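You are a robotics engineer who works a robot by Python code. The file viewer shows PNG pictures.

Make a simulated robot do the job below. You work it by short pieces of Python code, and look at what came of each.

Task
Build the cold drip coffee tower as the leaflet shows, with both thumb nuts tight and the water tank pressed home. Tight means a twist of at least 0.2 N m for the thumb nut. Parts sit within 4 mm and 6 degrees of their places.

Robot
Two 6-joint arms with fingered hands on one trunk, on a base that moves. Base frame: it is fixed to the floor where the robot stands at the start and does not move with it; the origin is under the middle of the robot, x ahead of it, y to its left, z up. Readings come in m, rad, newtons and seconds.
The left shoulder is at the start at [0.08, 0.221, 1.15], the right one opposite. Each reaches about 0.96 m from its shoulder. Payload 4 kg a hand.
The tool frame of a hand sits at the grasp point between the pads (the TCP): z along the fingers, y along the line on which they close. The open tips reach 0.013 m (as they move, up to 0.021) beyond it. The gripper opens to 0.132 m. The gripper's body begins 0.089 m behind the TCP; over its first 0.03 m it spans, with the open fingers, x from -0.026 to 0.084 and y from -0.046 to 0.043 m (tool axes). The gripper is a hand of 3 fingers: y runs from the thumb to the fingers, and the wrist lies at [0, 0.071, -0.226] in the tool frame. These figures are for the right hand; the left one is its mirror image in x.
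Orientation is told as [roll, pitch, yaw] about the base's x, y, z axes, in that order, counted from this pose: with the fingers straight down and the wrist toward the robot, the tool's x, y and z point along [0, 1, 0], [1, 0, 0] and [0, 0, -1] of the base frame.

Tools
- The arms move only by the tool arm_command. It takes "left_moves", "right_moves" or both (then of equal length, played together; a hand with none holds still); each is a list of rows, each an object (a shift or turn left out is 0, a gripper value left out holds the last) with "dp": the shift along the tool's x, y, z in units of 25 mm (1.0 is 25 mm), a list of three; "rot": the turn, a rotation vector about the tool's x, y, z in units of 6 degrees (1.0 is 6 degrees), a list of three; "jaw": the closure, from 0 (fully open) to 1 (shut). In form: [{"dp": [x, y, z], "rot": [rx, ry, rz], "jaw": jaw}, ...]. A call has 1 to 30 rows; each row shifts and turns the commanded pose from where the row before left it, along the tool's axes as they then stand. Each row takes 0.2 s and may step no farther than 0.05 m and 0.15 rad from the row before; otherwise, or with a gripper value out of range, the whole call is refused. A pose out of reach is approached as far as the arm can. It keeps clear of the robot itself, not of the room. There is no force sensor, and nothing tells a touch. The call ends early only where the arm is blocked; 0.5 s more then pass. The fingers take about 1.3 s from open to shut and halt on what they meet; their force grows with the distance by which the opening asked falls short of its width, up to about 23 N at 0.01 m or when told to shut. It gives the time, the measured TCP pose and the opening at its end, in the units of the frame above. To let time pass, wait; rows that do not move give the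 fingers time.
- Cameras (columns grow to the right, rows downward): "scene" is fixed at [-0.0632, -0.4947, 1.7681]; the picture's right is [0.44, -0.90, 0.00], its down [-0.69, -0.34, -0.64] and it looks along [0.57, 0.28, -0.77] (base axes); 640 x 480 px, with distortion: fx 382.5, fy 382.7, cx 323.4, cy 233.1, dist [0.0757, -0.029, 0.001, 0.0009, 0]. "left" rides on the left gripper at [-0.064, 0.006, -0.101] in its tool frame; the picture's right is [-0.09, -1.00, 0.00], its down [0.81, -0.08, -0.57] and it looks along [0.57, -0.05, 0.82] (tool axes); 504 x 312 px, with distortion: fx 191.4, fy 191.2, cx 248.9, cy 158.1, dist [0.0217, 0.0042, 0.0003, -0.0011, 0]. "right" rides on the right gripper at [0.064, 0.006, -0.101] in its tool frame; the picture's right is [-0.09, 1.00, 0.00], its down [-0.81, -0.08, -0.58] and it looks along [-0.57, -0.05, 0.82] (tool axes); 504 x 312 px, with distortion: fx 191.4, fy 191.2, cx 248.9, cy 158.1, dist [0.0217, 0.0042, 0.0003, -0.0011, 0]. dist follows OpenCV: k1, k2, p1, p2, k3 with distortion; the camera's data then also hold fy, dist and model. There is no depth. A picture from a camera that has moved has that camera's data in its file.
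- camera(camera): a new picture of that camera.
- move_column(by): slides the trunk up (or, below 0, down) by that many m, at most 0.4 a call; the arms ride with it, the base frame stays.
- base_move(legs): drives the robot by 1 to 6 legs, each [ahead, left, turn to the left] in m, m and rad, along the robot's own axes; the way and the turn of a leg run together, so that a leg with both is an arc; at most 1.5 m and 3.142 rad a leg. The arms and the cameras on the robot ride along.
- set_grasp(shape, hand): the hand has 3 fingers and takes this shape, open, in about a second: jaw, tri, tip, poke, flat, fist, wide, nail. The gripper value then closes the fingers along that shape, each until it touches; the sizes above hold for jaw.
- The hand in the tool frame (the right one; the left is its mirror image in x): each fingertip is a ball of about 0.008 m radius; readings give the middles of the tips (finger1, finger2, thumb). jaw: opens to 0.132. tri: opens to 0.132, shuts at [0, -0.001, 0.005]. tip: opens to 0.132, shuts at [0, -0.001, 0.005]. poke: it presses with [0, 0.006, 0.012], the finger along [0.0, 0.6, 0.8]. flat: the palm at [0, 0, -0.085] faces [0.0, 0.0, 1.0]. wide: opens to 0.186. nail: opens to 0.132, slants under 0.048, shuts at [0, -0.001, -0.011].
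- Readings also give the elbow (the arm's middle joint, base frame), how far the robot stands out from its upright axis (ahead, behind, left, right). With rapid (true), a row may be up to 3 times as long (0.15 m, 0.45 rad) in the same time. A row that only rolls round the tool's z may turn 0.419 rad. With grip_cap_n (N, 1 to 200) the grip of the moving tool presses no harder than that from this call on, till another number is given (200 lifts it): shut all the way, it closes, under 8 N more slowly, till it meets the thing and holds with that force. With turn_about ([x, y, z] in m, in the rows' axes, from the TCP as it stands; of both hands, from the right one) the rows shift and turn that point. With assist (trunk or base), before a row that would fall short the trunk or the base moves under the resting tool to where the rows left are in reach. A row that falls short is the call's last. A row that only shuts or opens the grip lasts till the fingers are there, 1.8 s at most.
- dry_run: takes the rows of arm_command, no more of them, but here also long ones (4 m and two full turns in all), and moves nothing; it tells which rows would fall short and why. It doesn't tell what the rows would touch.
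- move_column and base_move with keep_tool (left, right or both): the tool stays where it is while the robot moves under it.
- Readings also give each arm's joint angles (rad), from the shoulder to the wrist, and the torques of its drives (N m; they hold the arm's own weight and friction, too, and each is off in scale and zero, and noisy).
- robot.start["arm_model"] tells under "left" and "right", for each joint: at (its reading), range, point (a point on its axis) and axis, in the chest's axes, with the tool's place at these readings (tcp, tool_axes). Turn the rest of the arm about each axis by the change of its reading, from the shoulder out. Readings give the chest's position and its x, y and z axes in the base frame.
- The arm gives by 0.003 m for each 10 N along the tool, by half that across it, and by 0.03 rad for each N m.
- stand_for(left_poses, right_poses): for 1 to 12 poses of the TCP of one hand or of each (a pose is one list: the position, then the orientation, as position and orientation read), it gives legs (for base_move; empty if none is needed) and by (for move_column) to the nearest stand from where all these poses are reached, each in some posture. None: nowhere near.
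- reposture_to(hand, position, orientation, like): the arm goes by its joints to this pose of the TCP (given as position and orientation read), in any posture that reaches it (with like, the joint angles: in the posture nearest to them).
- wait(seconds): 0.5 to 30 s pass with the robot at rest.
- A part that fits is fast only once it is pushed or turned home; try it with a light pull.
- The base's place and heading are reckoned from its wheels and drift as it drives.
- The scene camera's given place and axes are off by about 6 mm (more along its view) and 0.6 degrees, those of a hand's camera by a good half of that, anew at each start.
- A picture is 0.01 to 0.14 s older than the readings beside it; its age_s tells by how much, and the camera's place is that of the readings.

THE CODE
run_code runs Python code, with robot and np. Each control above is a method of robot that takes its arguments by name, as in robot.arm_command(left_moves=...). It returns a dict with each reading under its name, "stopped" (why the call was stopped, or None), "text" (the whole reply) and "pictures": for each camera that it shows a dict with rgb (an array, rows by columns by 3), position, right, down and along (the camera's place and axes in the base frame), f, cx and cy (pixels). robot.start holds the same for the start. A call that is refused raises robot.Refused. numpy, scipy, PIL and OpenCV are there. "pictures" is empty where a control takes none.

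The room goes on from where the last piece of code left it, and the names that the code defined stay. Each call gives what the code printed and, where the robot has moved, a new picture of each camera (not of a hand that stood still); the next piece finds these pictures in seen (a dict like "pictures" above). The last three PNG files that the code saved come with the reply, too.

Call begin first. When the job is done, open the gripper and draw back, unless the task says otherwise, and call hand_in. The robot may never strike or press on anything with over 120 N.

Request:
begin()

```text
The code runs in /workdir/runs/start0.
time_s: 0.0
left_position: [0.5742, 0.4015, 0.6053]
left_orientation: [0.186, -0.467, -0.043]
left_finger_gap: 0.1321
left_shape: jaw
left_fingertips: [[-0.012, 0.0744, 0.0053], [0.0124, 0.0748, 0.0051], [0.0009, -0.0749, 0.0041]]
left_joint angles: [0.3, 0.258, 0.0, 1.538, -0.23, -1.962, -0.312]
left_joint torques: [-0.05, 12.79, -0.07, 7.66, -0.21, 0.09, 0.1]
left_elbow: [0.2065, 0.2611, 0.7951]
right_position: [0.269, -0.2089, 1.1927]
right_orientation: [0.0, 0.001, 0.001]
right_finger_gap: 0.1318
right_shape: jaw
right_fingertips: [[0.0115, 0.0732, 0.0048], [-0.0123, 0.0743, 0.0047], [-0.0006, -0.0752, 0.0033]]
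right_joint angles: [-0.045, 1.326, 0.0, 2.274, -0.031, 1.988, 0.023]
right_joint torques: [0.52, 16.59, 1.08, -2.65, 0.06, -0.47, 0.13]
right_elbow: [0.456, -0.2029, 1.0935]
trunk travel left (down, up): [-0.402, 0.438]
robot x, y, heading: [0.0016, 0.0051, 0.002]
stands out: [0.654, 0.29, 0.424, 0.295]
chest position: [0.0044, 0.0003, 1.1487]
chest axes: [[1.0, 0.0, -0.0028], [0.0, 1.0, -0.0004], [0.0028, 0.0004, 1.0]]
at 0 s; pictures: scene, right, left
```

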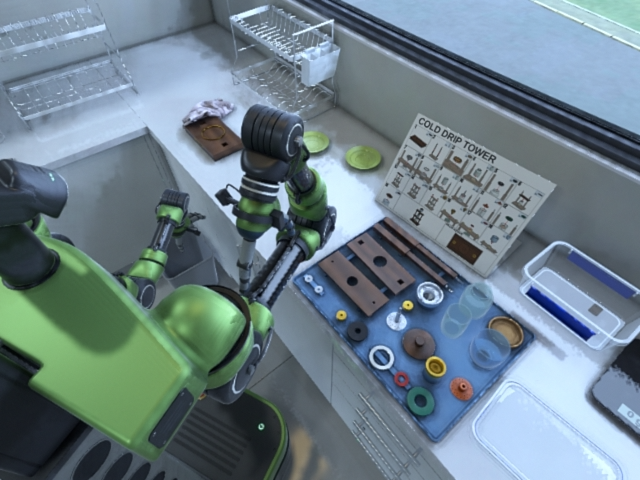

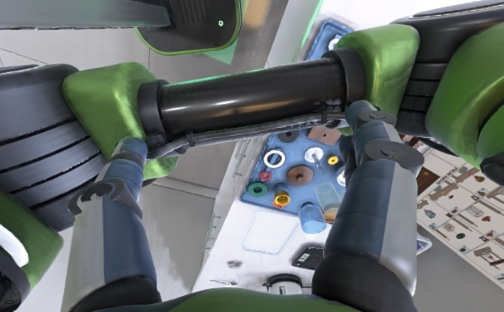

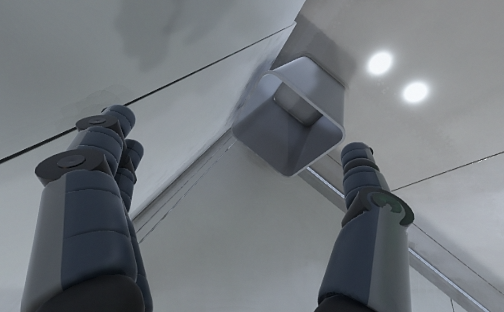

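```python
import json, pprint
from PIL import Image
s=robot.start
print(s.keys())
for k,v in s.items():
    if k not in('pictures','text'): print(k, v)
for k,p in s['pictures'].items():
    print(k,{a:(b if a!='rgb' else b.shape) for a,b in p.items()})
im=Image.fromarray(s['pictures']['scene']['rgb'])
im.crop((360,100,570,290)).resize((1260,1140),Image.LANCZOS).save('a.png')
im.crop((280,200,550,450)).resize((1296,1200),Image.LANCZOS).save('b.png')
```

```text
dict_keys(['stopped', 'text', 'time_s', 'left_position', 'left_orientation', 'left_finger_gap', 'left_shape', 'left_fingertips', 'left_joint angles', 'left_joint torques', 'left_elbow', 'right_position', 'right_orientation', 'right_finger_gap', 'right_shape', 'right_fingertips', 'right_joint angles', 'right_joint torques', 'right_elbow', 'trunk travel left (down, up)', 'robot x, y, heading', 'stands out', 'chest position', 'chest axes', 'pictures', 'arm_model'])
stopped None
time_s 0.0
left_position [0.5742, 0.4015, 0.6053]
left_orientation [0.186, -0.467, -0.043]
left_finger_gap 0.1321
left_shape jaw
left_fingertips [[-0.012, 0.0744, 0.0053], [0.0124, 0.0748, 0.0051], [0.0009, -0.0749, 0.0041]]
left_joint angles [0.3, 0.258, 0.0, 1.538, -0.23, -1.962, -0.312]
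left_joint torques [-0.05, 12.79, -0.07, 7.66, -0.21, 0.09, 0.1]
left_elbow [0.2065, 0.2611, 0.7951]
right_position [0.269, -0.2089, 1.1927]
right_orientation [0.0, 0.001, 0.001]
right_finger_gap 0.1318
right_shape jaw
right_fingertips [[0.0115, 0.0732, 0.0048], [-0.0123, 0.0743, 0.0047], [-0.0006, -0.0752, 0.0033]]
right_joint angles [-0.045, 1.326, 0.0, 2.274, -0.031, 1.988, 0.023]
right_joint torques [0.52, 16.59, 1.08, -2.65, 0.06, -0.47, 0.13]
right_elbow [0.456, -0.2029, 1.0935]
trunk travel left (down, up) [-0.402, 0.438]
robot x, y, heading [0.0016, 0.0051, 0.002]
stands out [0.654, 0.29, 0.424, 0.295]
chest position [0.0044, 0.0003, 1.1487]
chest axes [[1.0, 0.0, -0.0028], [0.0, 1.0, -0.0004], [0.0028, 0.0004, 1.0]]
arm_model {'left': {'at': [0.29985, 0.25779, 0.0, 1.53764, -0.23073, -1.96245, -0.31172], 'range': [[-1.8675, 1.8675], [-1.15192, 2.16421], [0.0, 0.0], [0.03491, 2.56563], [-2.86234, 2.86234], [-2.00713, 2.00713], [-3.00197, 3.00197]], 'point': [[0.0765, 0.2203, 0.104], [0.0768, 0.2204, 0.0004], [0.1045, 0.2289, -0.1083], [0.2042, 0.2596, -0.3521], [0.3142, 0.2936, -0.3644], [0.5307, 0.3606, -0.312], [0.515, 0.3712, -0.3794]], 'axis': [[-0.0028, -0.0004, 1.0], [0.2954, -0.9554, 0.0004], [0.0, 0.0, 0.0], [0.2954, -0.9554, 0.0004], [-0.9308, -0.2879, -0.2254], [0.3369, -0.9149, -0.2224], [0.2239, -0.1516, 0.9627]], 'slides': [False, False, False, False, False, False, False], 'tcp': [0.5703, 0.4005, -0.5416], 'tool_axes': [[-0.0402, 0.9855, 0.1646], [0.8899, -0.0396, 0.4545], [0.4544, 0.1647, -0.8754]]}, 'right': {'at': [-0.04573, 1.32593, 0.0, 2.27347, -0.03211, 1.98776, 0.02199], 'range': [[-1.8675, 1.8675], [-1.15192, 2.16421], [0.0, 0.0], [0.03491, 2.56563], [-2.86234, 2.86234], [-2.00713, 2.00713], [-3.00197, 3.00197]], 'point': [[0.0765, -0.2213,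 0.1039], [0.0768, -0.2213, 0.0003], [0.1859, -0.2163, -0.0267], [0.4496, -0.2042, -0.0528], [0.4349, -0.2049, 0.0621], [0.3317, -0.2097, 0.2704], [0.2869, -0.2097, 0.2166]], 'axis': [[0.0028, 0.0004, -1.0], [0.0458, -0.999, -0.0003], [0.0, 0.0, 0.0], [0.0458, -0.999, -0.0003], [-0.444, -0.0206, 0.8958], [0.017, -0.9997, -0.0146], [-0.6393, 0.0004, -0.7689]], 'slides': [False, False, False, False, False, False, False], 'tcp': [0.262, -0.2096, 0.0445], 'tool_axes': [[0.0, 1.0, 0.0005], [1.0, 0.0, 0.0045], [0.0045, 0.0005, -1.0]]}}
scene {'position': array([-0.0632, -0.4947,  1.7681]), 'right': array([ 0.4378, -0.8991,  0.    ]), 'down': array([-0.6915, -0.3367, -0.6391]), 'along': array([ 0.5746,  0.2798, -0.7691]), 'f': 382.5, 'cx': 323.4, 'cy': 233.1, 'fy': 382.7, 'dist': array([ 0.0757, -0.029 ,  0.001 ,  0.0009,  0.    ]), 'model': 'radial', 'age_s': 0.046, 'rgb': (480, 640, 3)}
right {'position': array([ 0.2744, -0.1439,  1.2937]), 'right': array([ 0.9957, -0.0924, -0.0013]), 'down': array([-0.0748, -0.8147,  0.5751]), 'along': array([-0.0542, -0.5725, -0.8181]), 'f': 191.4, 'cx': 248.9, 'cy': 158.1, 'fy': 191.2, 'dist': array([ 0.0217,  0.0042,  0.0003, -0.0011,  0.    ]), 'model': 'radial', 'age_s': 0.024, 'rgb': (312, 504, 3)}
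left {'position': array([0.5368, 0.3208, 0.6852]), 'right': array([-0.8847, -0.0531, -0.4631]), 'down': array([-0.3588,  0.7117,  0.6039]), 'along': array([ 0.2975,  0.7005, -0.6487]), 'f': 191.4, 'cx': 248.9, 'cy': 158.1, 'fy': 191.2, 'dist': array([ 0.0217,  0.0042,  0.0003, -0.0011,  0.    ]), 'model': 'radial', 'age_s': 0.027, 'rgb': (312, 504, 3)}
at 0 s; pictures: a.png, b.png
```

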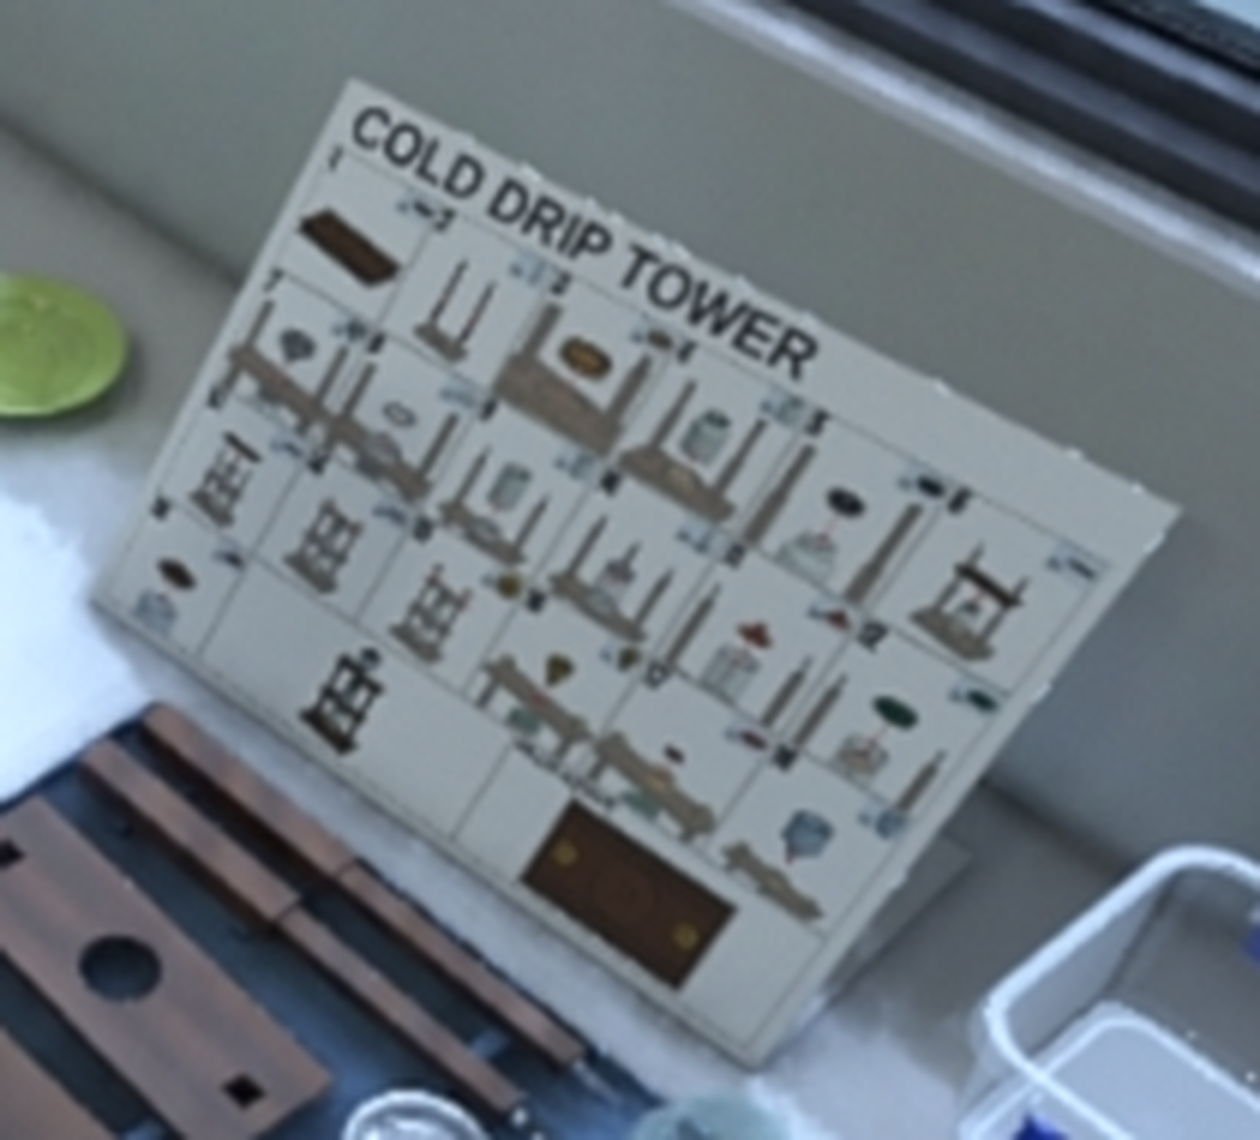

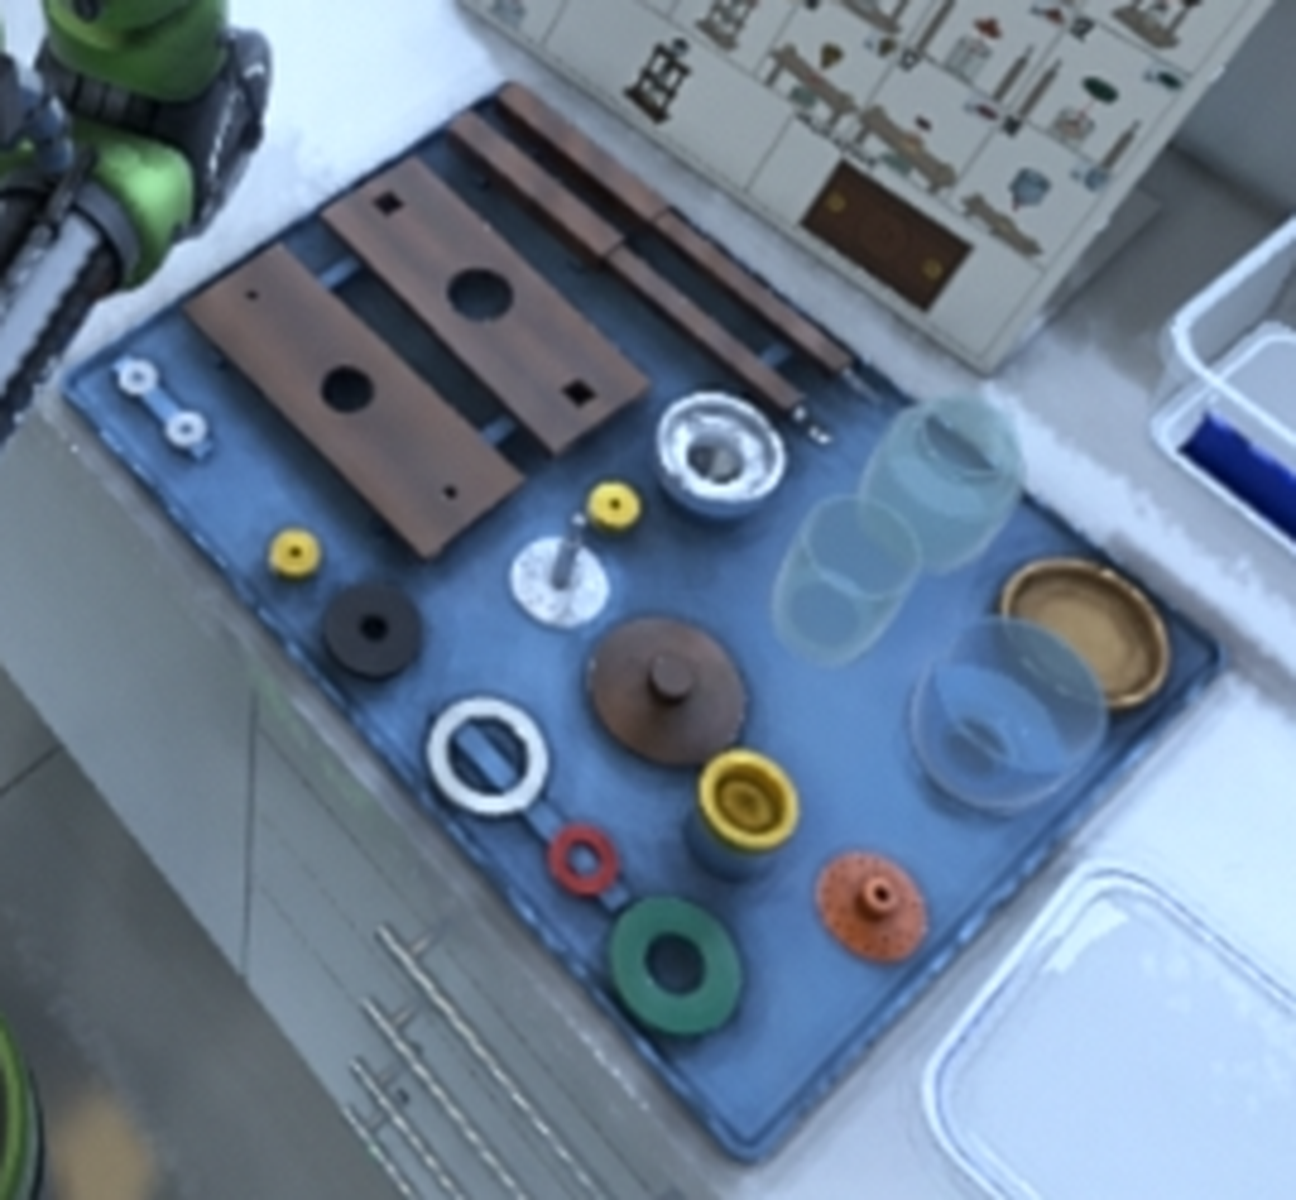

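```python
import cv2, time
from scipy.spatial.transform import Rotation as Rot
im.crop((160,70,400,220)).resize((1440,900),Image.LANCZOS).save('a.png')
def Kof(p): return np.array([[p['f'],0,p['cx']],[0,p.get('fy',p['f']),p['cy']],[0,0,1.]])
def Rcam(p): return np.array([p['right'],p['down'],p['along']]).T
def ray(p,u,v):
    x=cv2.undistortPoints(np.array([[[u,v]]],float),Kof(p),np.array(p['dist'],float))[0,0]
    d=Rcam(p)@np.array([x[0],x[1],1.]); return np.array(p['position']),d/np.linalg.norm(d)
def onz(p,u,v,z):
    o,d=ray(p,u,v); return o+d*(z-o[2])/d[2]
def proj(p,X):
    X=np.atleast_2d(np.array(X,float)); Y=(X-p['position'])@Rcam(p)
    uv,_=cv2.projectPoints(Y,np.zeros(3),np.zeros(3),Kof(p),np.array(p['dist'],float)); return uv[:,0].squeeze()
def tri(obs):
    A=np.zeros((3,3));b=np.zeros(3)
    for p,u,v in obs:
        o,d=ray(p,u,v); M=np.eye(3)-np.outer(d,d); A+=M; b+=M@o
    X=np.linalg.solve(A,b)
    return X,[np.round(proj(p,X)-[u,v],1) for p,u,v in obs]
S0=s['pictures']['scene']; R0=s['pictures']['right']
print(tri([(S0,381.5,357),(R0,274,158.5)]))
print(tri([(S0,420,400.5),(R0,258,189)]))
print(tri([(S0,341.5,315),(R0,274,158.5)]))
for z in (0.8,0.85,0.9):
    print(z,[np.round(onz(S0,u,v,z),3) for u,v in [(293,279),(385,217),(535,336),(436,443),(215,138),(375,201),(486,278),(147,127)]])
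```

```text
(array([ 0.32034701, -0.45812879,  0.86139706]), [array([-1.8,  1.9]), array([2.1, 1. ])])
(array([ 0.26723641, -0.56874894,  0.86234066]), [array([-1.5,  1.6]), array([1.4, 0.7])])
(array([ 0.30671231, -0.35343553,  1.0072664 ]), [array([-2.1,  2.1]), array([3.1, 1.5])])
0.8 [array([ 0.46 , -0.139,  0.8  ]), array([ 0.816, -0.3  ,  0.8  ]), array([ 0.588, -0.798,  0.8  ]), array([ 0.225, -0.632,  0.8  ]), array([0.921, 0.479, 0.8  ]), array([ 0.872, -0.242,  0.8  ]), array([ 0.716, -0.651,  0.8  ]), array([0.856, 0.774, 0.8  ])]
0.85 [array([ 0.433, -0.157,  0.85 ]), array([ 0.77, -0.31,  0.85]), array([ 0.554, -0.782,  0.85 ]), array([ 0.21 , -0.625,  0.85 ]), array([0.87 , 0.429, 0.85 ]), array([ 0.824, -0.255,  0.85 ]), array([ 0.675, -0.643,  0.85 ]), array([0.808, 0.708, 0.85 ])]
0.9 [array([ 0.406, -0.176,  0.9  ]), array([ 0.725, -0.32 ,  0.9  ]), array([ 0.52 , -0.767,  0.9  ]), array([ 0.195, -0.618,  0.9  ]), array([0.82 , 0.379, 0.9  ]), array([ 0.776, -0.268,  0.9  ]), array([ 0.635, -0.635,  0.9  ]), array([0.761, 0.643, 0.9  ])]
at 0 s; pictures: a.png
```

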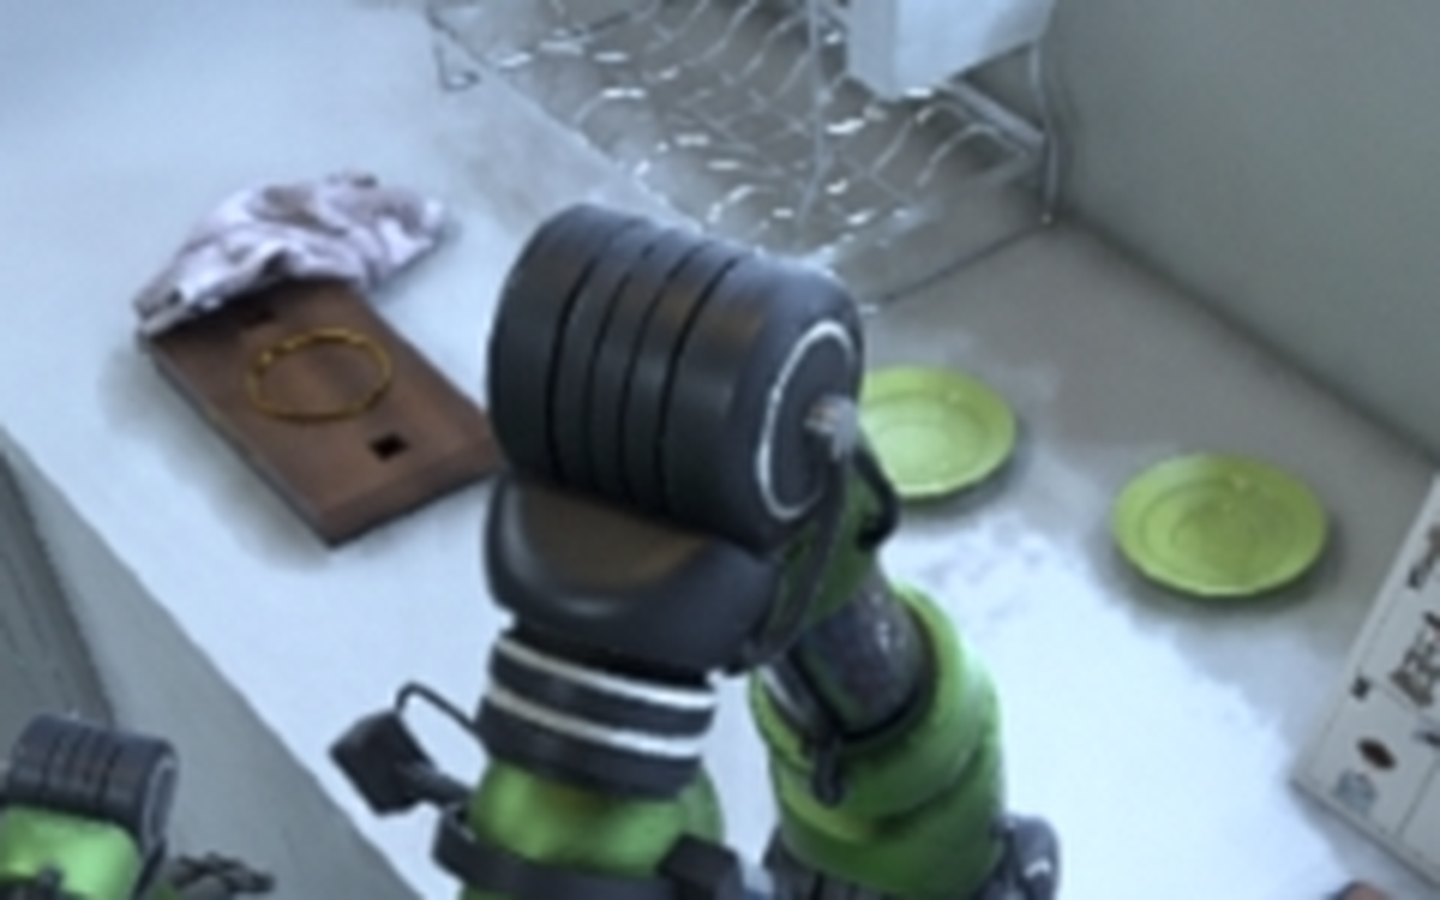

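```python
from scipy.optimize import least_squares
np.set_printoptions(precision=4,suppress=True,linewidth=160)
RB=np.array([[0,1,0],[1,0,0],[0,0,-1.]]).T
def R_of(o): return Rot.from_euler('xyz',o).as_matrix()@RB
def o_of(R): return Rot.from_matrix(R@RB.T).as_euler('xyz')
def rv(v): return Rot.from_rotvec(v).as_matrix()
def Rz(a): return rv([0,0,a])
D=np.pi/180
AM=s['arm_model']
ST=dict(s)
def upd(r):
    for k,v in r.items():
        if k not in('pictures',): ST[k]=v
    return r
def pose(h): return np.array(ST[h+'_position']),R_of(ST[h+'_orientation'])
def chest(): return np.array(ST['chest position']),np.array(ST['chest axes']).T
def fk_c(h,q,pts=False):
    m=AM[h]; R=np.eye(3); t=np.zeros(3); P=[]
    for i in range(7):
        p=np.array(m['point'][i]); P.append(R@p+t)
        if i==2: continue
        a=np.array(m['axis'][i]);a=a/np.linalg.norm(a)
        Ri=rv(a*(q[i]-m['at'][i])); ti=p-Ri@p
        t=R@ti+t; R=R@Ri
    Rt=Rot.from_matrix(np.array(m['tool_axes']).T).as_matrix()
    if pts: return R@np.array(m['tcp'])+t,R@Rt,np.array(P)
    return R@np.array(m['tcp'])+t,R@Rt
def fk(h,q,ch=None):
    c,C=ch or chest(); p,R,P=fk_c(h,q,True); return c+C@p,C@R,c+P@C.T
IDX=[0,1,3,4,5,6]
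def ik(h,p,R,q0=None,ch=None):
    c,C=ch or chest(); pc=C.T@(np.array(p)-c); Rc=C.T@R
    q0=np.array(ST[h+'_joint angles'] if q0 is None else q0,float)
    rg=np.array(AM[h]['range'])[IDX]
    def f(x):
        q=np.zeros(7);q[IDX]=x; a,B=fk_c(h,q)
        return np.r_[a-pc,0.3*Rot.from_matrix(B@Rc.T).as_rotvec()]
    r=least_squares(f,np.clip(q0[IDX],rg[:,0]+1e-3,rg[:,1]-1e-3),bounds=(rg[:,0],rg[:,1]),max_nfev=60)
    q=np.zeros(7);q[IDX]=r.x
    return q,np.linalg.norm(r.fun)
for h in('left','right'):
    print(fk(h,ST[h+'_joint angles'])); print(pose(h))
    print('zero',fk_c(h,np.zeros(7),True))
obj=np.array([[0,0,0],[.42,0,0],[.42,.297,0],[0,.297,0]])
img=np.array([[375,200.5],[486,278],[556.7,184.7],[418.3,112.7]])
ok,r_,t_=cv2.solvePnP(obj,img,Kof(S0),S0['dist'],flags=cv2.SOLVEPNP_IPPE)
RL=Rcam(S0)@cv2.Rodrigues(r_)[0]; tL=Rcam(S0)@t_[:,0]+S0['position']
print(RL,tL,obj@RL.T+tL,proj(S0,obj@RL.T+tL))
```

```text
(array([0.5735, 0.4006, 0.6056]), array([[-0.0395,  0.8906,  0.453 ],
       [ 0.9857, -0.0396,  0.1638],
       [ 0.1638,  0.453 , -0.8763]]), array([[0.0812, 0.2206, 1.2524],
       [0.0812, 0.2207, 1.1488],
       [0.1086, 0.2292, 1.04  ],
       [0.2077, 0.2598, 0.796 ],
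       [0.3176, 0.2938, 0.7834],
       [0.5343, 0.3609, 0.8353],
       [0.5184, 0.3714, 0.7679]]))
(array([0.5742, 0.4015, 0.6053]), array([[-0.0409,  0.8921,  0.45  ],
       [ 0.9854, -0.0384,  0.1657],
       [ 0.1651,  0.4502, -0.8775]]))
zero (array([ 0.1702,  0.2208, -0.9345]), array([[-0.    ,  0.7643,  0.6448],
       [ 1.    , -0.0003,  0.0005],
       [ 0.0006,  0.6448, -0.7643]]), array([[ 0.0765,  0.2203,  0.104 ],
       [ 0.0768,  0.2204,  0.0004],
       [ 0.0771,  0.2204, -0.1121],
       [ 0.1158,  0.2205, -0.3744],
       [ 0.0782,  0.2206, -0.4839],
       [ 0.0788,  0.2207, -0.7165],
       [ 0.079 ,  0.2207, -0.7866]]))
(array([ 0.2665, -0.2097,  1.1924]), array([[ 0.0005,  1.    ,  0.0026],
       [ 1.    , -0.0005, -0.001 ],
       [-0.001 ,  0.0026, -1.    ]]), array([[ 0.0812, -0.221 ,  1.2525],
       [ 0.0812, -0.221 ,  1.1489],
       [ 0.1902, -0.2161,  1.1216],
       [ 0.4539, -0.2042,  1.0947],
       [ 0.4394, -0.2048,  1.2097],
       [ 0.3367, -0.2095,  1.4182],
       [ 0.2918, -0.2095,  1.3645]]))
(array([ 0.269 , -0.2089,  1.1927]), array([[-0.001,  1.   , -0.001],
       [ 1.   ,  0.001, -0.   ],
       [-0.   , -0.001, -1.   ]]))
zero (array([ 0.1702, -0.2209, -0.9347]), array([[-0.    ,  0.7643,  0.6449],
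       [ 1.    , -0.0003,  0.0004],
       [ 0.0004,  0.6449, -0.7643]]), array([[ 0.0765, -0.2213,  0.1039],
       [ 0.0768, -0.2213,  0.0003],
       [ 0.0771, -0.2213, -0.1122],
       [ 0.1157, -0.2211, -0.3746],
       [ 0.0782, -0.2211, -0.4842],
       [ 0.0788, -0.221 , -0.7167],
       [ 0.0789, -0.221 , -0.7867]]))
[[-0.3932  0.4802 -0.7841]
 [-0.919  -0.1788  0.3514]
 [ 0.0285  0.8587  0.5116]] [ 0.8226 -0.2543  0.8569] [[ 0.8226 -0.2543  0.8569]
 [ 0.6574 -0.6403  0.8689]
 [ 0.8001 -0.6934  1.1239]
 [ 0.9652 -0.3074  1.1119]] [[374.9209 199.7447]
 [486.0859 278.8763]
 [556.6523 183.6416]
 [418.3834 113.5712]]
at 0 s; pictures: none, as the robot has not moved
```

```python
def ik_all(h,p,R,ch=None):
    out=[]
    for q5 in(-2.5,-1.2,0,1.2,2.5):
        for q6 in(-1.2,1.2):
            for q7 in(-2,0,2):
                q,e=ik(h,p,R,[0,0.6,0,1.3,q5,q6,q7],ch)
                if e<1e-3 and not any(np.abs(q-o).max()<0.05 for o in out): out.append(q)
    return out
for zc in(1.3,1.5):
    ch=(np.array([0,0,zc]),np.eye(3))
    for p in([0.5,-0.2,0.87],[0.5,-0.2,1.15]):
        for yaw in range(-180,180,45):
            print(zc,p,yaw,[np.round(q[IDX],2).tolist() for q in ik_all('right',p,R_of([0,0,yaw*D]),ch)])
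```

```text
1.3 [0.5, -0.2, 0.87] -180 []
1.3 [0.5, -0.2, 0.87] -135 [[0.08, 0.09, 2.09, -2.63, 1.67, -0.68], [0.08, 0.09, 2.09, 0.51, -1.67, 2.47]]
1.3 [0.5, -0.2, 0.87] -90 []
1.3 [0.5, -0.2, 0.87] -45 []
1.3 [0.5, -0.2, 0.87] 0 []
1.3 [0.5, -0.2, 0.87] 45 []
1.3 [0.5, -0.2, 0.87] 90 []
1.3 [0.5, -0.2, 0.87] 135 [[-0.19, 0.1, 2.07, -0.57, -1.71, -2.39], [-0.19, 0.1, 2.07, 2.57, 1.71, 0.76]]
1.3 [0.5, -0.2, 1.15] -180 []
1.3 [0.5, -0.2, 1.15] -135 []
1.3 [0.5, -0.2, 1.15] -90 []
1.3 [0.5, -0.2, 1.15] -45 []
1.3 [0.5, -0.2, 1.15] 0 []
1.3 [0.5, -0.2, 1.15] 45 []
1.3 [0.5, -0.2, 1.15] 90 []
1.3 [0.5, -0.2, 1.15] 135 []
1.5 [0.5, -0.2, 0.87] -180 []
1.5 [0.5, -0.2, 0.87] -135 [[0.08, -0.02, 1.61, -2.58, 1.16, -0.98], [0.08, -0.02, 1.61, 0.56, -1.16, 2.17]]
1.5 [0.5, -0.2, 0.87] -90 [[0.12, 0.12, 1.45, -2.45, 1.65, -1.66], [0.12, 0.12, 1.45, 0.69, -1.65, 1.48]]
1.5 [0.5, -0.2, 0.87] -45 []
1.5 [0.5, -0.2, 0.87] 0 []
1.5 [0.5, -0.2, 0.87] 45 []
1.5 [0.5, -0.2, 0.87] 90 [[-0.21, 0.14, 1.42, -0.69, -1.71, -1.4], [-0.21, 0.14, 1.42, 2.46, 1.71, 1.74]]
1.5 [0.5, -0.2, 0.87] 135 [[-0.19, -0.0, 1.6, -0.6, -1.22, -2.07], [-0.19, -0.0, 1.6, 2.54, 1.22, 1.08]]
1.5 [0.5, -0.2, 1.15] -180 []
1.5 [0.5, -0.2, 1.15] -135 [[0.08, 0.22, 2.2, -2.6, 1.88, -0.55], [0.08, 0.22, 2.2, 0.54, -1.88, 2.59]]
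1.5 [0.5, -0.2, 1.15] -90 []
1.5 [0.5, -0.2, 1.15] -45 []
1.5 [0.5, -0.2, 1.15] 0 []
1.5 [0.5, -0.2, 1.15] 45 []
1.5 [0.5, -0.2, 1.15] 90 []
1.5 [0.5, -0.2, 1.15] 135 [[-0.19, 0.23, 2.18, -0.6, -1.91, -2.52], [-0.19, 0.23, 2.18, 2.54, 1.91, 0.62]]
at 0 s; pictures: none, as the robot has not moved
```

```python
JAW={'left':0.,'right':0.}
def rows_from(p,R,path,dmax=0.03,amax=0.10):
    rows=[]
    for (p1,R1) in path:
        p1=np.array(p1,float)
        w=Rot.from_matrix(R.T@R1).as_rotvec(); d=p1-p
        n=max(1,int(np.ceil(max(np.linalg.norm(d)/dmax,np.linalg.norm(w)/amax))))
        for i in range(n):
            rows.append({'dp':(R.T@(d/n)/0.025).tolist(),'rot':(w/n/(6*D)).tolist()})
            R=R@rv(w/n)
        p=p1
    return rows
def send(h,rows,**kw):
    r=None
    for i in range(0,len(rows),30):
        r=upd(robot.arm_command(**{h+'_moves':rows[i:i+30]},**kw))
        if r['stopped']: print('STOPPED',r['stopped']); break
    return r
def show(h):
    print(h,np.array(ST[h+'_position']),np.round(np.array(ST[h+'_orientation'])/D,1),'gap',ST[h+'_finger_gap'],'q',np.array(ST[h+'_joint angles'])[IDX],'t',ST['time_s'])
def movej(h,q1):
    q0=np.array(ST[h+'_joint angles']); q1=np.array(q1,float)
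    n=int(np.ceil(np.abs(q1-q0).max()/0.06))
    path=[fk(h,q0+(q1-q0)*i/n)[:2] for i in range(n+1)]
    r=send(h,rows_from(*path[0],path[1:],0.045,0.14)); show(h); return r
def Q(*a): q=np.zeros(7);q[IDX]=a;return q
print(fk('left',Q(0.6,-0.1,1.6,-0.23,-1.6,-0.31)))
r=movej('left',Q(0.6,-0.1,1.6,-0.23,-1.6,-0.31))
print(r['text'])
```

```text
(array([0.4007, 0.4675, 0.4836]), array([[-0.2616,  0.8565,  0.445 ],
       [ 0.947 ,  0.1387,  0.2897],
       [ 0.1864,  0.4972, -0.8474]]), array([[0.0812, 0.2206, 1.2524],
       [0.0812, 0.2207, 1.1488],
       [0.0719, 0.2143, 1.0369],
       [0.0815, 0.2209, 0.7719],
       [0.1693, 0.281 , 0.7263],
       [0.3608, 0.412 , 0.7098],
       [0.3461, 0.4213, 0.642 ]]))
left [0.4014 0.4675 0.4832] [ 12.3 -29.7   9. ] gap 0.1321 q [ 0.6   -0.099  1.597 -0.23  -1.599 -0.314] t 1.9
time_s: 1.9
left_position: [0.4014, 0.4675, 0.4832]
left_orientation: [0.214, -0.519, 0.157]
left_finger_gap: 0.1321
left_shape: jaw
left_fingertips: [[-0.012, 0.0744, 0.0053], [0.0124, 0.0748, 0.0051], [0.0009, -0.0749, 0.0041]]
left_joint angles: [0.6, -0.099, 0.0, 1.597, -0.23, -1.599, -0.314]
left_joint torques: [0.18, 5.99, -0.06, 7.89, -0.17, 0.23, 0.17]
left_elbow: [0.0805, 0.2193, 0.7725]
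right_position: [0.2691, -0.209, 1.1924]
right_orientation: [0.0, 0.001, 0.001]
right_finger_gap: 0.1318
right_shape: jaw
right_fingertips: [[0.0115, 0.0732, 0.0048], [-0.0123, 0.0743, 0.0047], [-0.0006, -0.0752, 0.0033]]
right_joint angles: [-0.045, 1.323, 0.0, 2.272, -0.031, 1.991, 0.023]
right_joint torques: [0.87, 15.5, 1.0, -3.05, 0.09, -0.39, 0.13]
right_elbow: [0.4541, -0.2061, 1.0941]
left joints allow a turn about the tool's z of: [5.411, -6.109]
trunk travel left (down, up): [-0.402, 0.438]
robot x, y, heading: [0.0016, 0.0051, 0.002]
stands out: [0.524, 0.29, 0.501, 0.295]
chest position: [0.0023, -0.0004, 1.1491]
chest axes: [[1.0, -0.0001, -0.002], [0.0001, 1.0, -0.0003], [0.002, 0.0003, 1.0]]
at 2 s; pictures: scene, left
```

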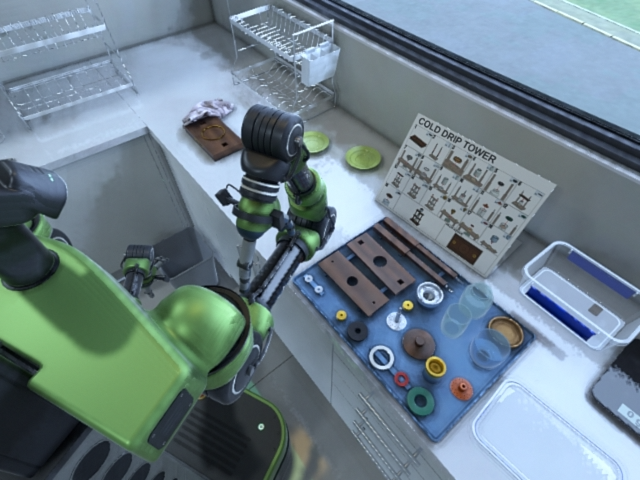

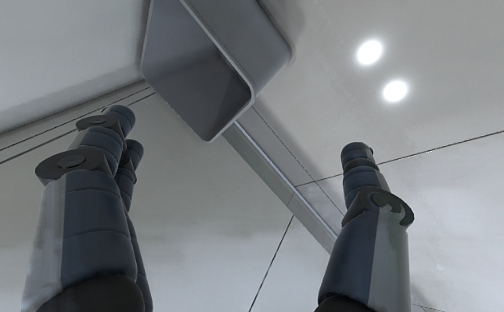

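```python
r=upd(robot.move_column(by=0.38)); print(r['stopped'],ST['chest position']); show('left'); show('right')
CAMT={}
for h in('left','right'):
    p0=np.array(s[h+'_position']);R_=R_of(s[h+'_orientation']);c=s['pictures'][h]
    CAMT[h]=(R_.T@(c['position']-p0),R_.T@Rcam(c)); print(CAMT[h])
def tool_for_cam(h,pos,along,roll):
    along=np.array(along,float);along/=np.linalg.norm(along)
    r_=np.cross(along,[0,0,1.]) if abs(along[2])<0.99 else np.array([0,-1.,0]); r_=r_-along*(r_@along); r_/=np.linalg.norm(r_); d_=np.cross(along,r_)
    Rc=np.array([r_,d_,along]).T@Rz(roll)
    t,Rtc=CAMT[h]; R=Rc@Rtc.T; R=Rot.from_matrix(R).as_matrix()
    return np.array(pos)-R@t,R
LC=tL+RL@[0.21,0.15,0]
for roll in range(-180,180,45):
    p,R=tool_for_cam('right',LC+RL[:,2]*0.22,-RL[:,2],roll*D)
    print(roll,p,np.round(o_of(R)/D),R[:,2],[np.round(q[IDX],2).tolist() for q in ik_all('right',p,R)])
```

```text
None [0.0047, 0.0015, 1.5307]
left [0.4003 0.4682 0.8631] [ 12.4 -29.6   9.1] gap 0.1321 q [ 0.6   -0.098  1.595 -0.23  -1.597 -0.312] t 7.0
right [ 0.2689 -0.2084  1.5716] [0.  0.1 0.1] gap 0.1318 q [-0.045  1.321  2.274 -0.031  1.99   0.023] t 7.0
(array([-0.0648,  0.0057, -0.1003]), array([[-0.0926,  0.8157,  0.571 ],
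       [-0.9957, -0.0755, -0.0535],
       [-0.0005, -0.5734,  0.8192]]))
(array([ 0.065 ,  0.0054, -0.101 ]), array([[-0.0934, -0.8146, -0.5724],
       [ 0.9956, -0.0762, -0.054 ],
       [ 0.0003, -0.575 ,  0.8182]]))
-180 [ 0.7318 -0.4373  1.0387] [-24.   2.  71.] [ 0.3732 -0.1669 -0.9126] [[0.19, 0.65, 1.0, -0.8, -1.41, -1.24], [0.19, 0.65, 1.0, 2.34, 1.41, 1.9]]
-135 [ 0.734  -0.4349  1.0404] [-19. -36.  45.] [ 0.6182  0.1688 -0.7677] [[0.37, 0.62, 1.08, -0.19, -1.51, -0.96]]
-90 [ 0.736  -0.4349  1.0434] [ 27. -62. -15.] [ 0.8768  0.2371 -0.4183] [[0.52, 0.52, 1.09, 0.43, -1.4, -0.66], [0.52, 0.52, 1.09, -2.71, 1.4, 2.48]]
-45 [ 0.7367 -0.4373  1.0461] [ 85. -43. -86.] [ 0.9976 -0.0018 -0.069 ] [[0.56, 0.39, 1.03, -2.07, 1.11, 2.65], [0.56, 0.39, 1.03, 1.07, -1.11, -0.49]]
0 [ 0.7356 -0.4407  1.0469] [  94.   -5. -115.] [ 0.9098 -0.4081  0.0755] [[0.43, 0.31, 0.92, -1.2, 0.77, 2.52], [0.43, 0.31, 0.92, 1.94, -0.77, -0.62]]
45 [ 0.7335 -0.4431  1.0452] [  85.   32. -141.] [ 0.6648 -0.7438 -0.0694] [[0.2, 0.35, 0.82, 0.05, 0.7, 2.01]]
90 [ 0.7314 -0.4432  1.0421] [ 42.  56. 164.] [ 0.4062 -0.8121 -0.4189] [[0.06, 0.47, 0.8, -2.11, -0.92, -1.39], [0.06, 0.47, 0.8, 1.04, 0.92, 1.75]]
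135 [ 0.7308 -0.4408  1.0395] [-11.  39. 100.] [ 0.2854 -0.5732 -0.7681] [[0.06, 0.59, 0.88, -1.41, -1.18, -1.39], [0.06, 0.59, 0.88, 1.73, 1.18, 1.75]]
at 7 s; pictures: scene, right, left
```

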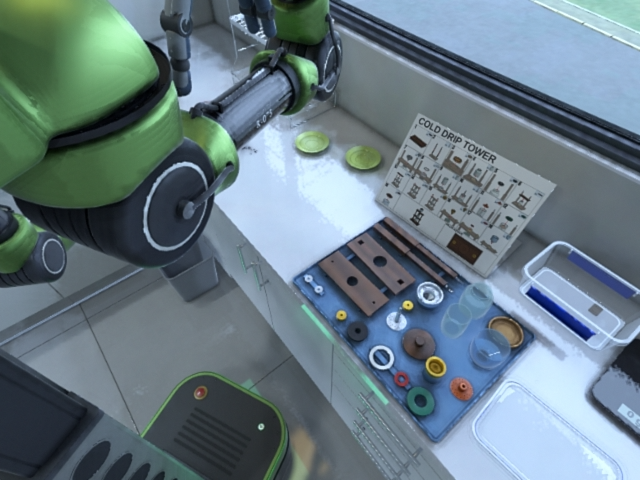

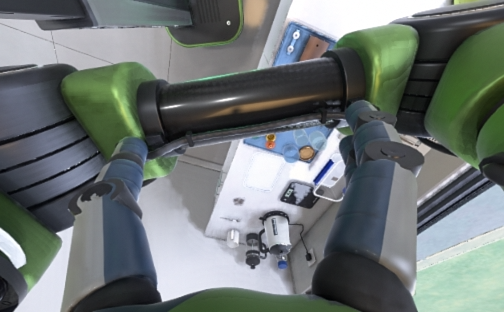

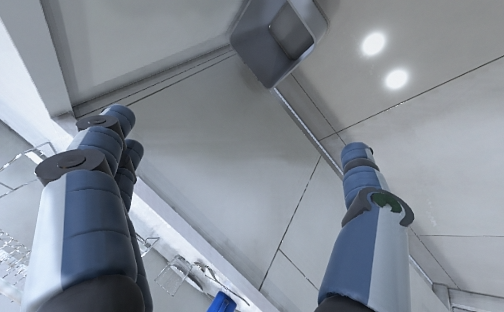

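```python
p,R=tool_for_cam('right',LC+RL[:,2]*0.26,-RL[:,2],0)
q,e=ik('right',p,R,Q(0.43,0.31,0.92,-1.2,0.77,2.52)); print(q,e)
q0=np.array(ST['right_joint angles'])
for t in np.linspace(0,1,8):
    a,B,P=fk('right',q0+(q-q0)*t); print(a,P[5],P[3])
r=movej('right',q)
def cam(name):
    r=upd(robot.camera(camera=name)); return r['pictures'][name]
def save(p,fn,box=None,sc=3):
    im=Image.fromarray(p['rgb'] if isinstance(p,dict) else p)
    if box: im=im.crop(box)
    im.resize((int(im.width*sc),int(im.height*sc)),Image.LANCZOS).save(fn)
c=cam('right'); save(c,'a.png')
```

```text
[ 0.4317  0.1721  0.      1.1796 -1.324   0.7313  2.6931] 1.975013775168716e-08
[ 0.2675 -0.2085  1.5735] [ 0.3382 -0.2082  1.7991] [ 0.4539 -0.203   1.4752]
[ 0.2563 -0.2176  1.6013] [ 0.4322 -0.2279  1.759 ] [ 0.4401 -0.2281  1.415 ]
[ 0.286  -0.2142  1.6525] [ 0.5154 -0.2595  1.6869] [ 0.415  -0.2503  1.3579]
[ 0.3817 -0.215   1.6899] [ 0.5766 -0.2993  1.586 ] [ 0.3798 -0.2677  1.3055]
[ 0.5288 -0.2409  1.6622] [ 0.6064 -0.3412  1.4626] [ 0.336  -0.2786  1.2592]
[ 0.672  -0.2984  1.5364] [ 0.5989 -0.3772  1.3258] [ 0.2856 -0.2819  1.2202]
[ 0.7442 -0.3709  1.3219] [ 0.5524 -0.3989  1.1866] [ 0.2308 -0.2765  1.1895]
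[ 0.7043 -0.4266  1.0673] [ 0.4697 -0.3985  1.0568] [ 0.174  -0.2623  1.168 ]
right [ 0.6999 -0.4272  1.067 ] [  94.4   -5.  -114.5] gap 0.1318 q [ 0.438  0.159  1.203 -1.333  0.74   2.707] t 18.0
at 18 s; pictures: scene, right, a.png
```

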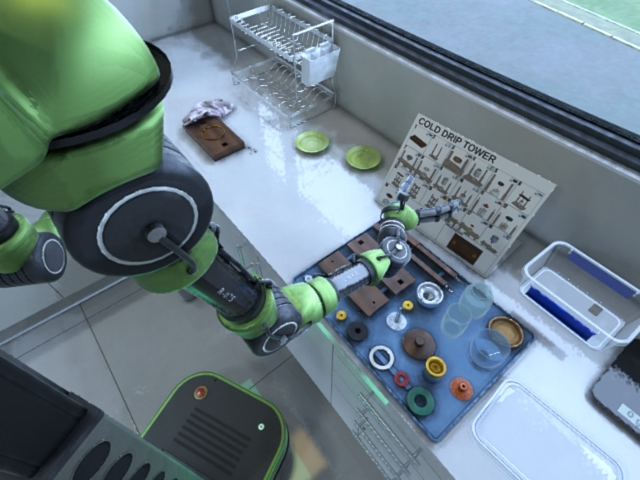

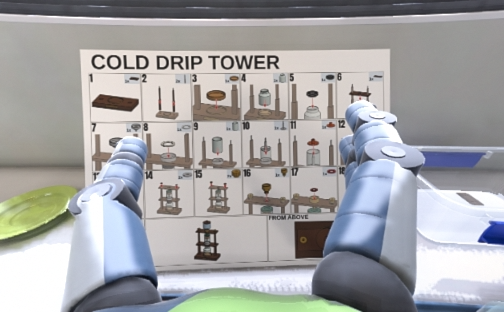

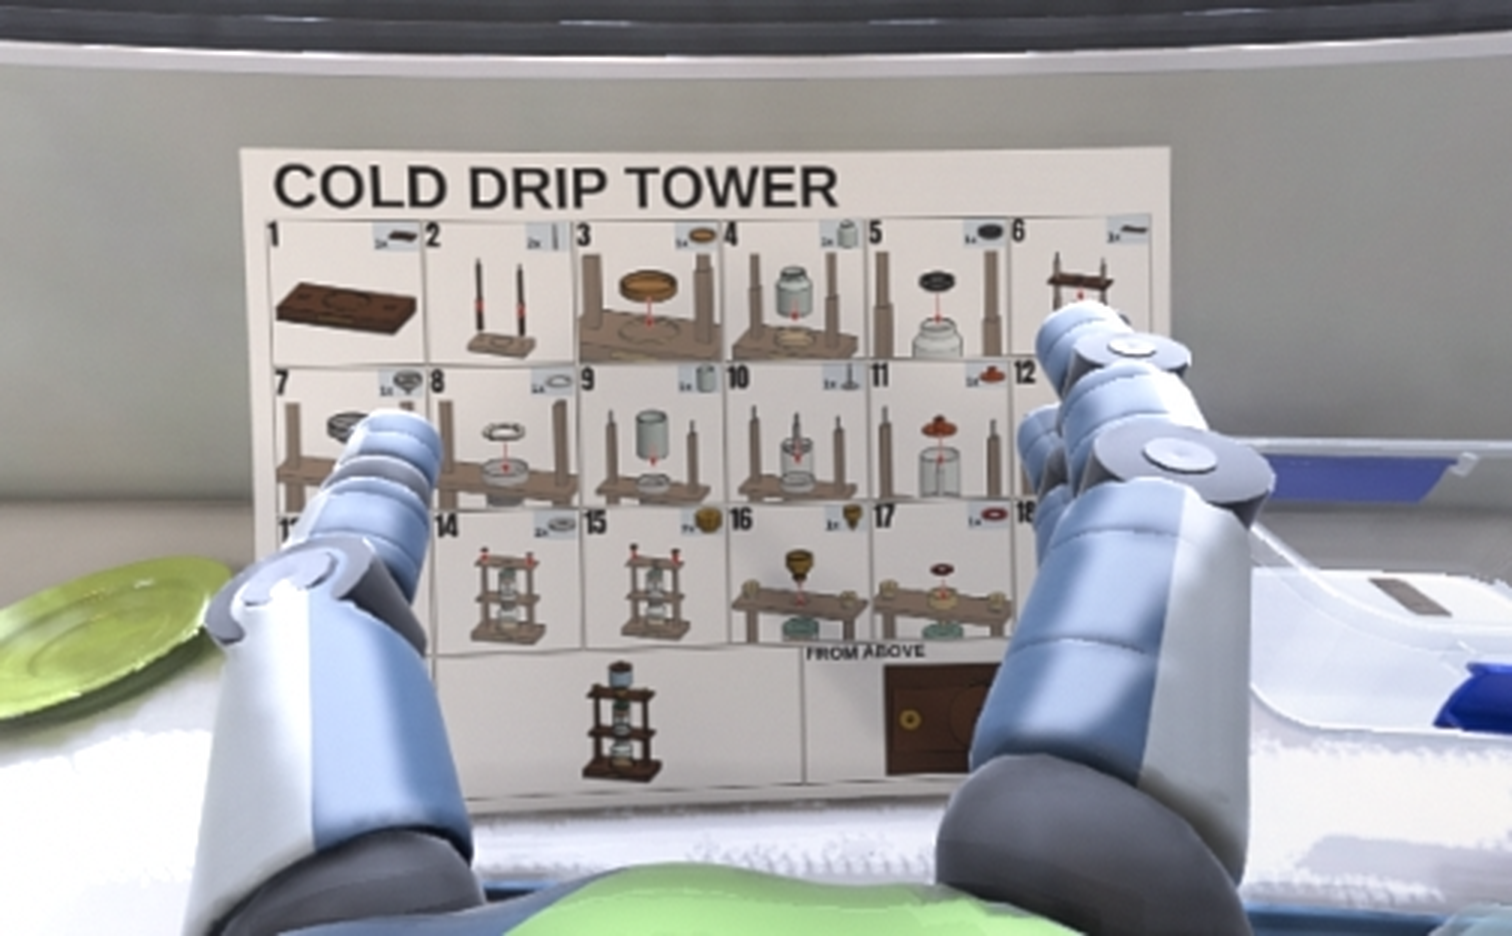

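```python
print(tri([(S0,418.3,112.7),(c,80,49.5)]),tri([(S0,556.7,184.7),(c,390,49)]))
def goto(h,p,R=None,jaw=None,d=0.03,a=0.10,check=True,verbose=True,**kw):
    p0,R0_=pose(h)
    if R is None: R=R0_
    p=np.array(p,float)
    if check:
        q=np.array(ST[h+'_joint angles']); w=Rot.from_matrix(R0_.T@R).as_rotvec()
        n=max(2,int(max(np.linalg.norm(p-p0)/0.04,np.linalg.norm(w)/0.15)))
        for i in range(1,n+1):
            q,e=ik(h,p0+(p-p0)*i/n,R0_@rv(w*i/n),q)
            if e>2e-3: raise Exception(f'IK fail at {i}/{n} e={e:.4f} q={q}')
    rows=rows_from(p0,R0_,[(p,R)],d,a)
    if jaw is not None: rows[0]['jaw']=jaw
    r=send(h,rows,**kw)
    if verbose: show(h)
    return r
LP=[]
for x in(0.21,0.10,0.32):
    p,R=tool_for_cam('right',tL+RL@[x,0.19,0.17],-RL[:,2]-0.12*RL[:,1],0)
    print(p,(p-tL)@RL,p+R@[0,0.071,-0.226],ik('right',p,R))
```

```text
(array([ 0.963 , -0.3046,  1.1156]), [array([-0.8, -0.1]), array([ 2.3, -0.1])]) (array([ 0.8108, -0.6966,  1.1145]), [array([ 0. , -0.6]), array([0.5, 0.8])])
[ 0.7869 -0.4628  1.0434] [0.2109 0.1803 0.0502] [ 0.5524 -0.4338  1.06  ] (array([ 0.4208,  0.5048,  0.    ,  0.6898, -1.2747,  0.7265,  2.6322]), np.float64(5.98343391410017e-09))
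[ 0.8302 -0.3617  1.0403] [0.1009 0.1803 0.0502] [ 0.5956 -0.3327  1.0568] (array([ 0.2112,  0.5709,  0.    ,  0.5632, -1.0143,  0.5753,  2.4103]), np.float64(3.941250602186357e-09))
[ 0.7437 -0.5638  1.0466] [0.3209 0.1803 0.0501] [ 0.5091 -0.5349  1.0631] (array([ 0.6289,  0.5692,  0.    ,  0.588 , -1.3659,  0.9218,  2.648 ]), np.float64(7.499344798598817e-12))
at 18 s; pictures: none, as the robot has not moved
```

```python
for x,fn in((0.21,'a.png'),(0.09,'b.png'),(0.33,'c.png')):
    p,R=tool_for_cam('right',tL+RL@[x,0.19,0.17],-RL[:,2]-0.12*RL[:,1],0)
    goto('right',p,R); c=cam('right'); LP.append(c); save(c,fn,(90,0,420,300),4.5)
```

```text
right [ 0.7898 -0.4638  1.0437] [  87.5   -5.8 -114.1] gap 0.1318 q [ 0.424  0.499  0.709 -1.295  0.726  2.648] t 19.5
right [ 0.8353 -0.35    1.0372] [  87.4   -5.2 -114.2] gap 0.1318 q [ 0.19   0.569  0.565 -0.986  0.56   2.393] t 20.8
right [ 0.7393 -0.5739  1.0489] [  87.3   -5.3 -114.1] gap 0.1318 q [ 0.654  0.555  0.628 -1.396  0.942  2.688] t 23.6
at 24 s; pictures: scene, right, a.png, b.png, c.png
```

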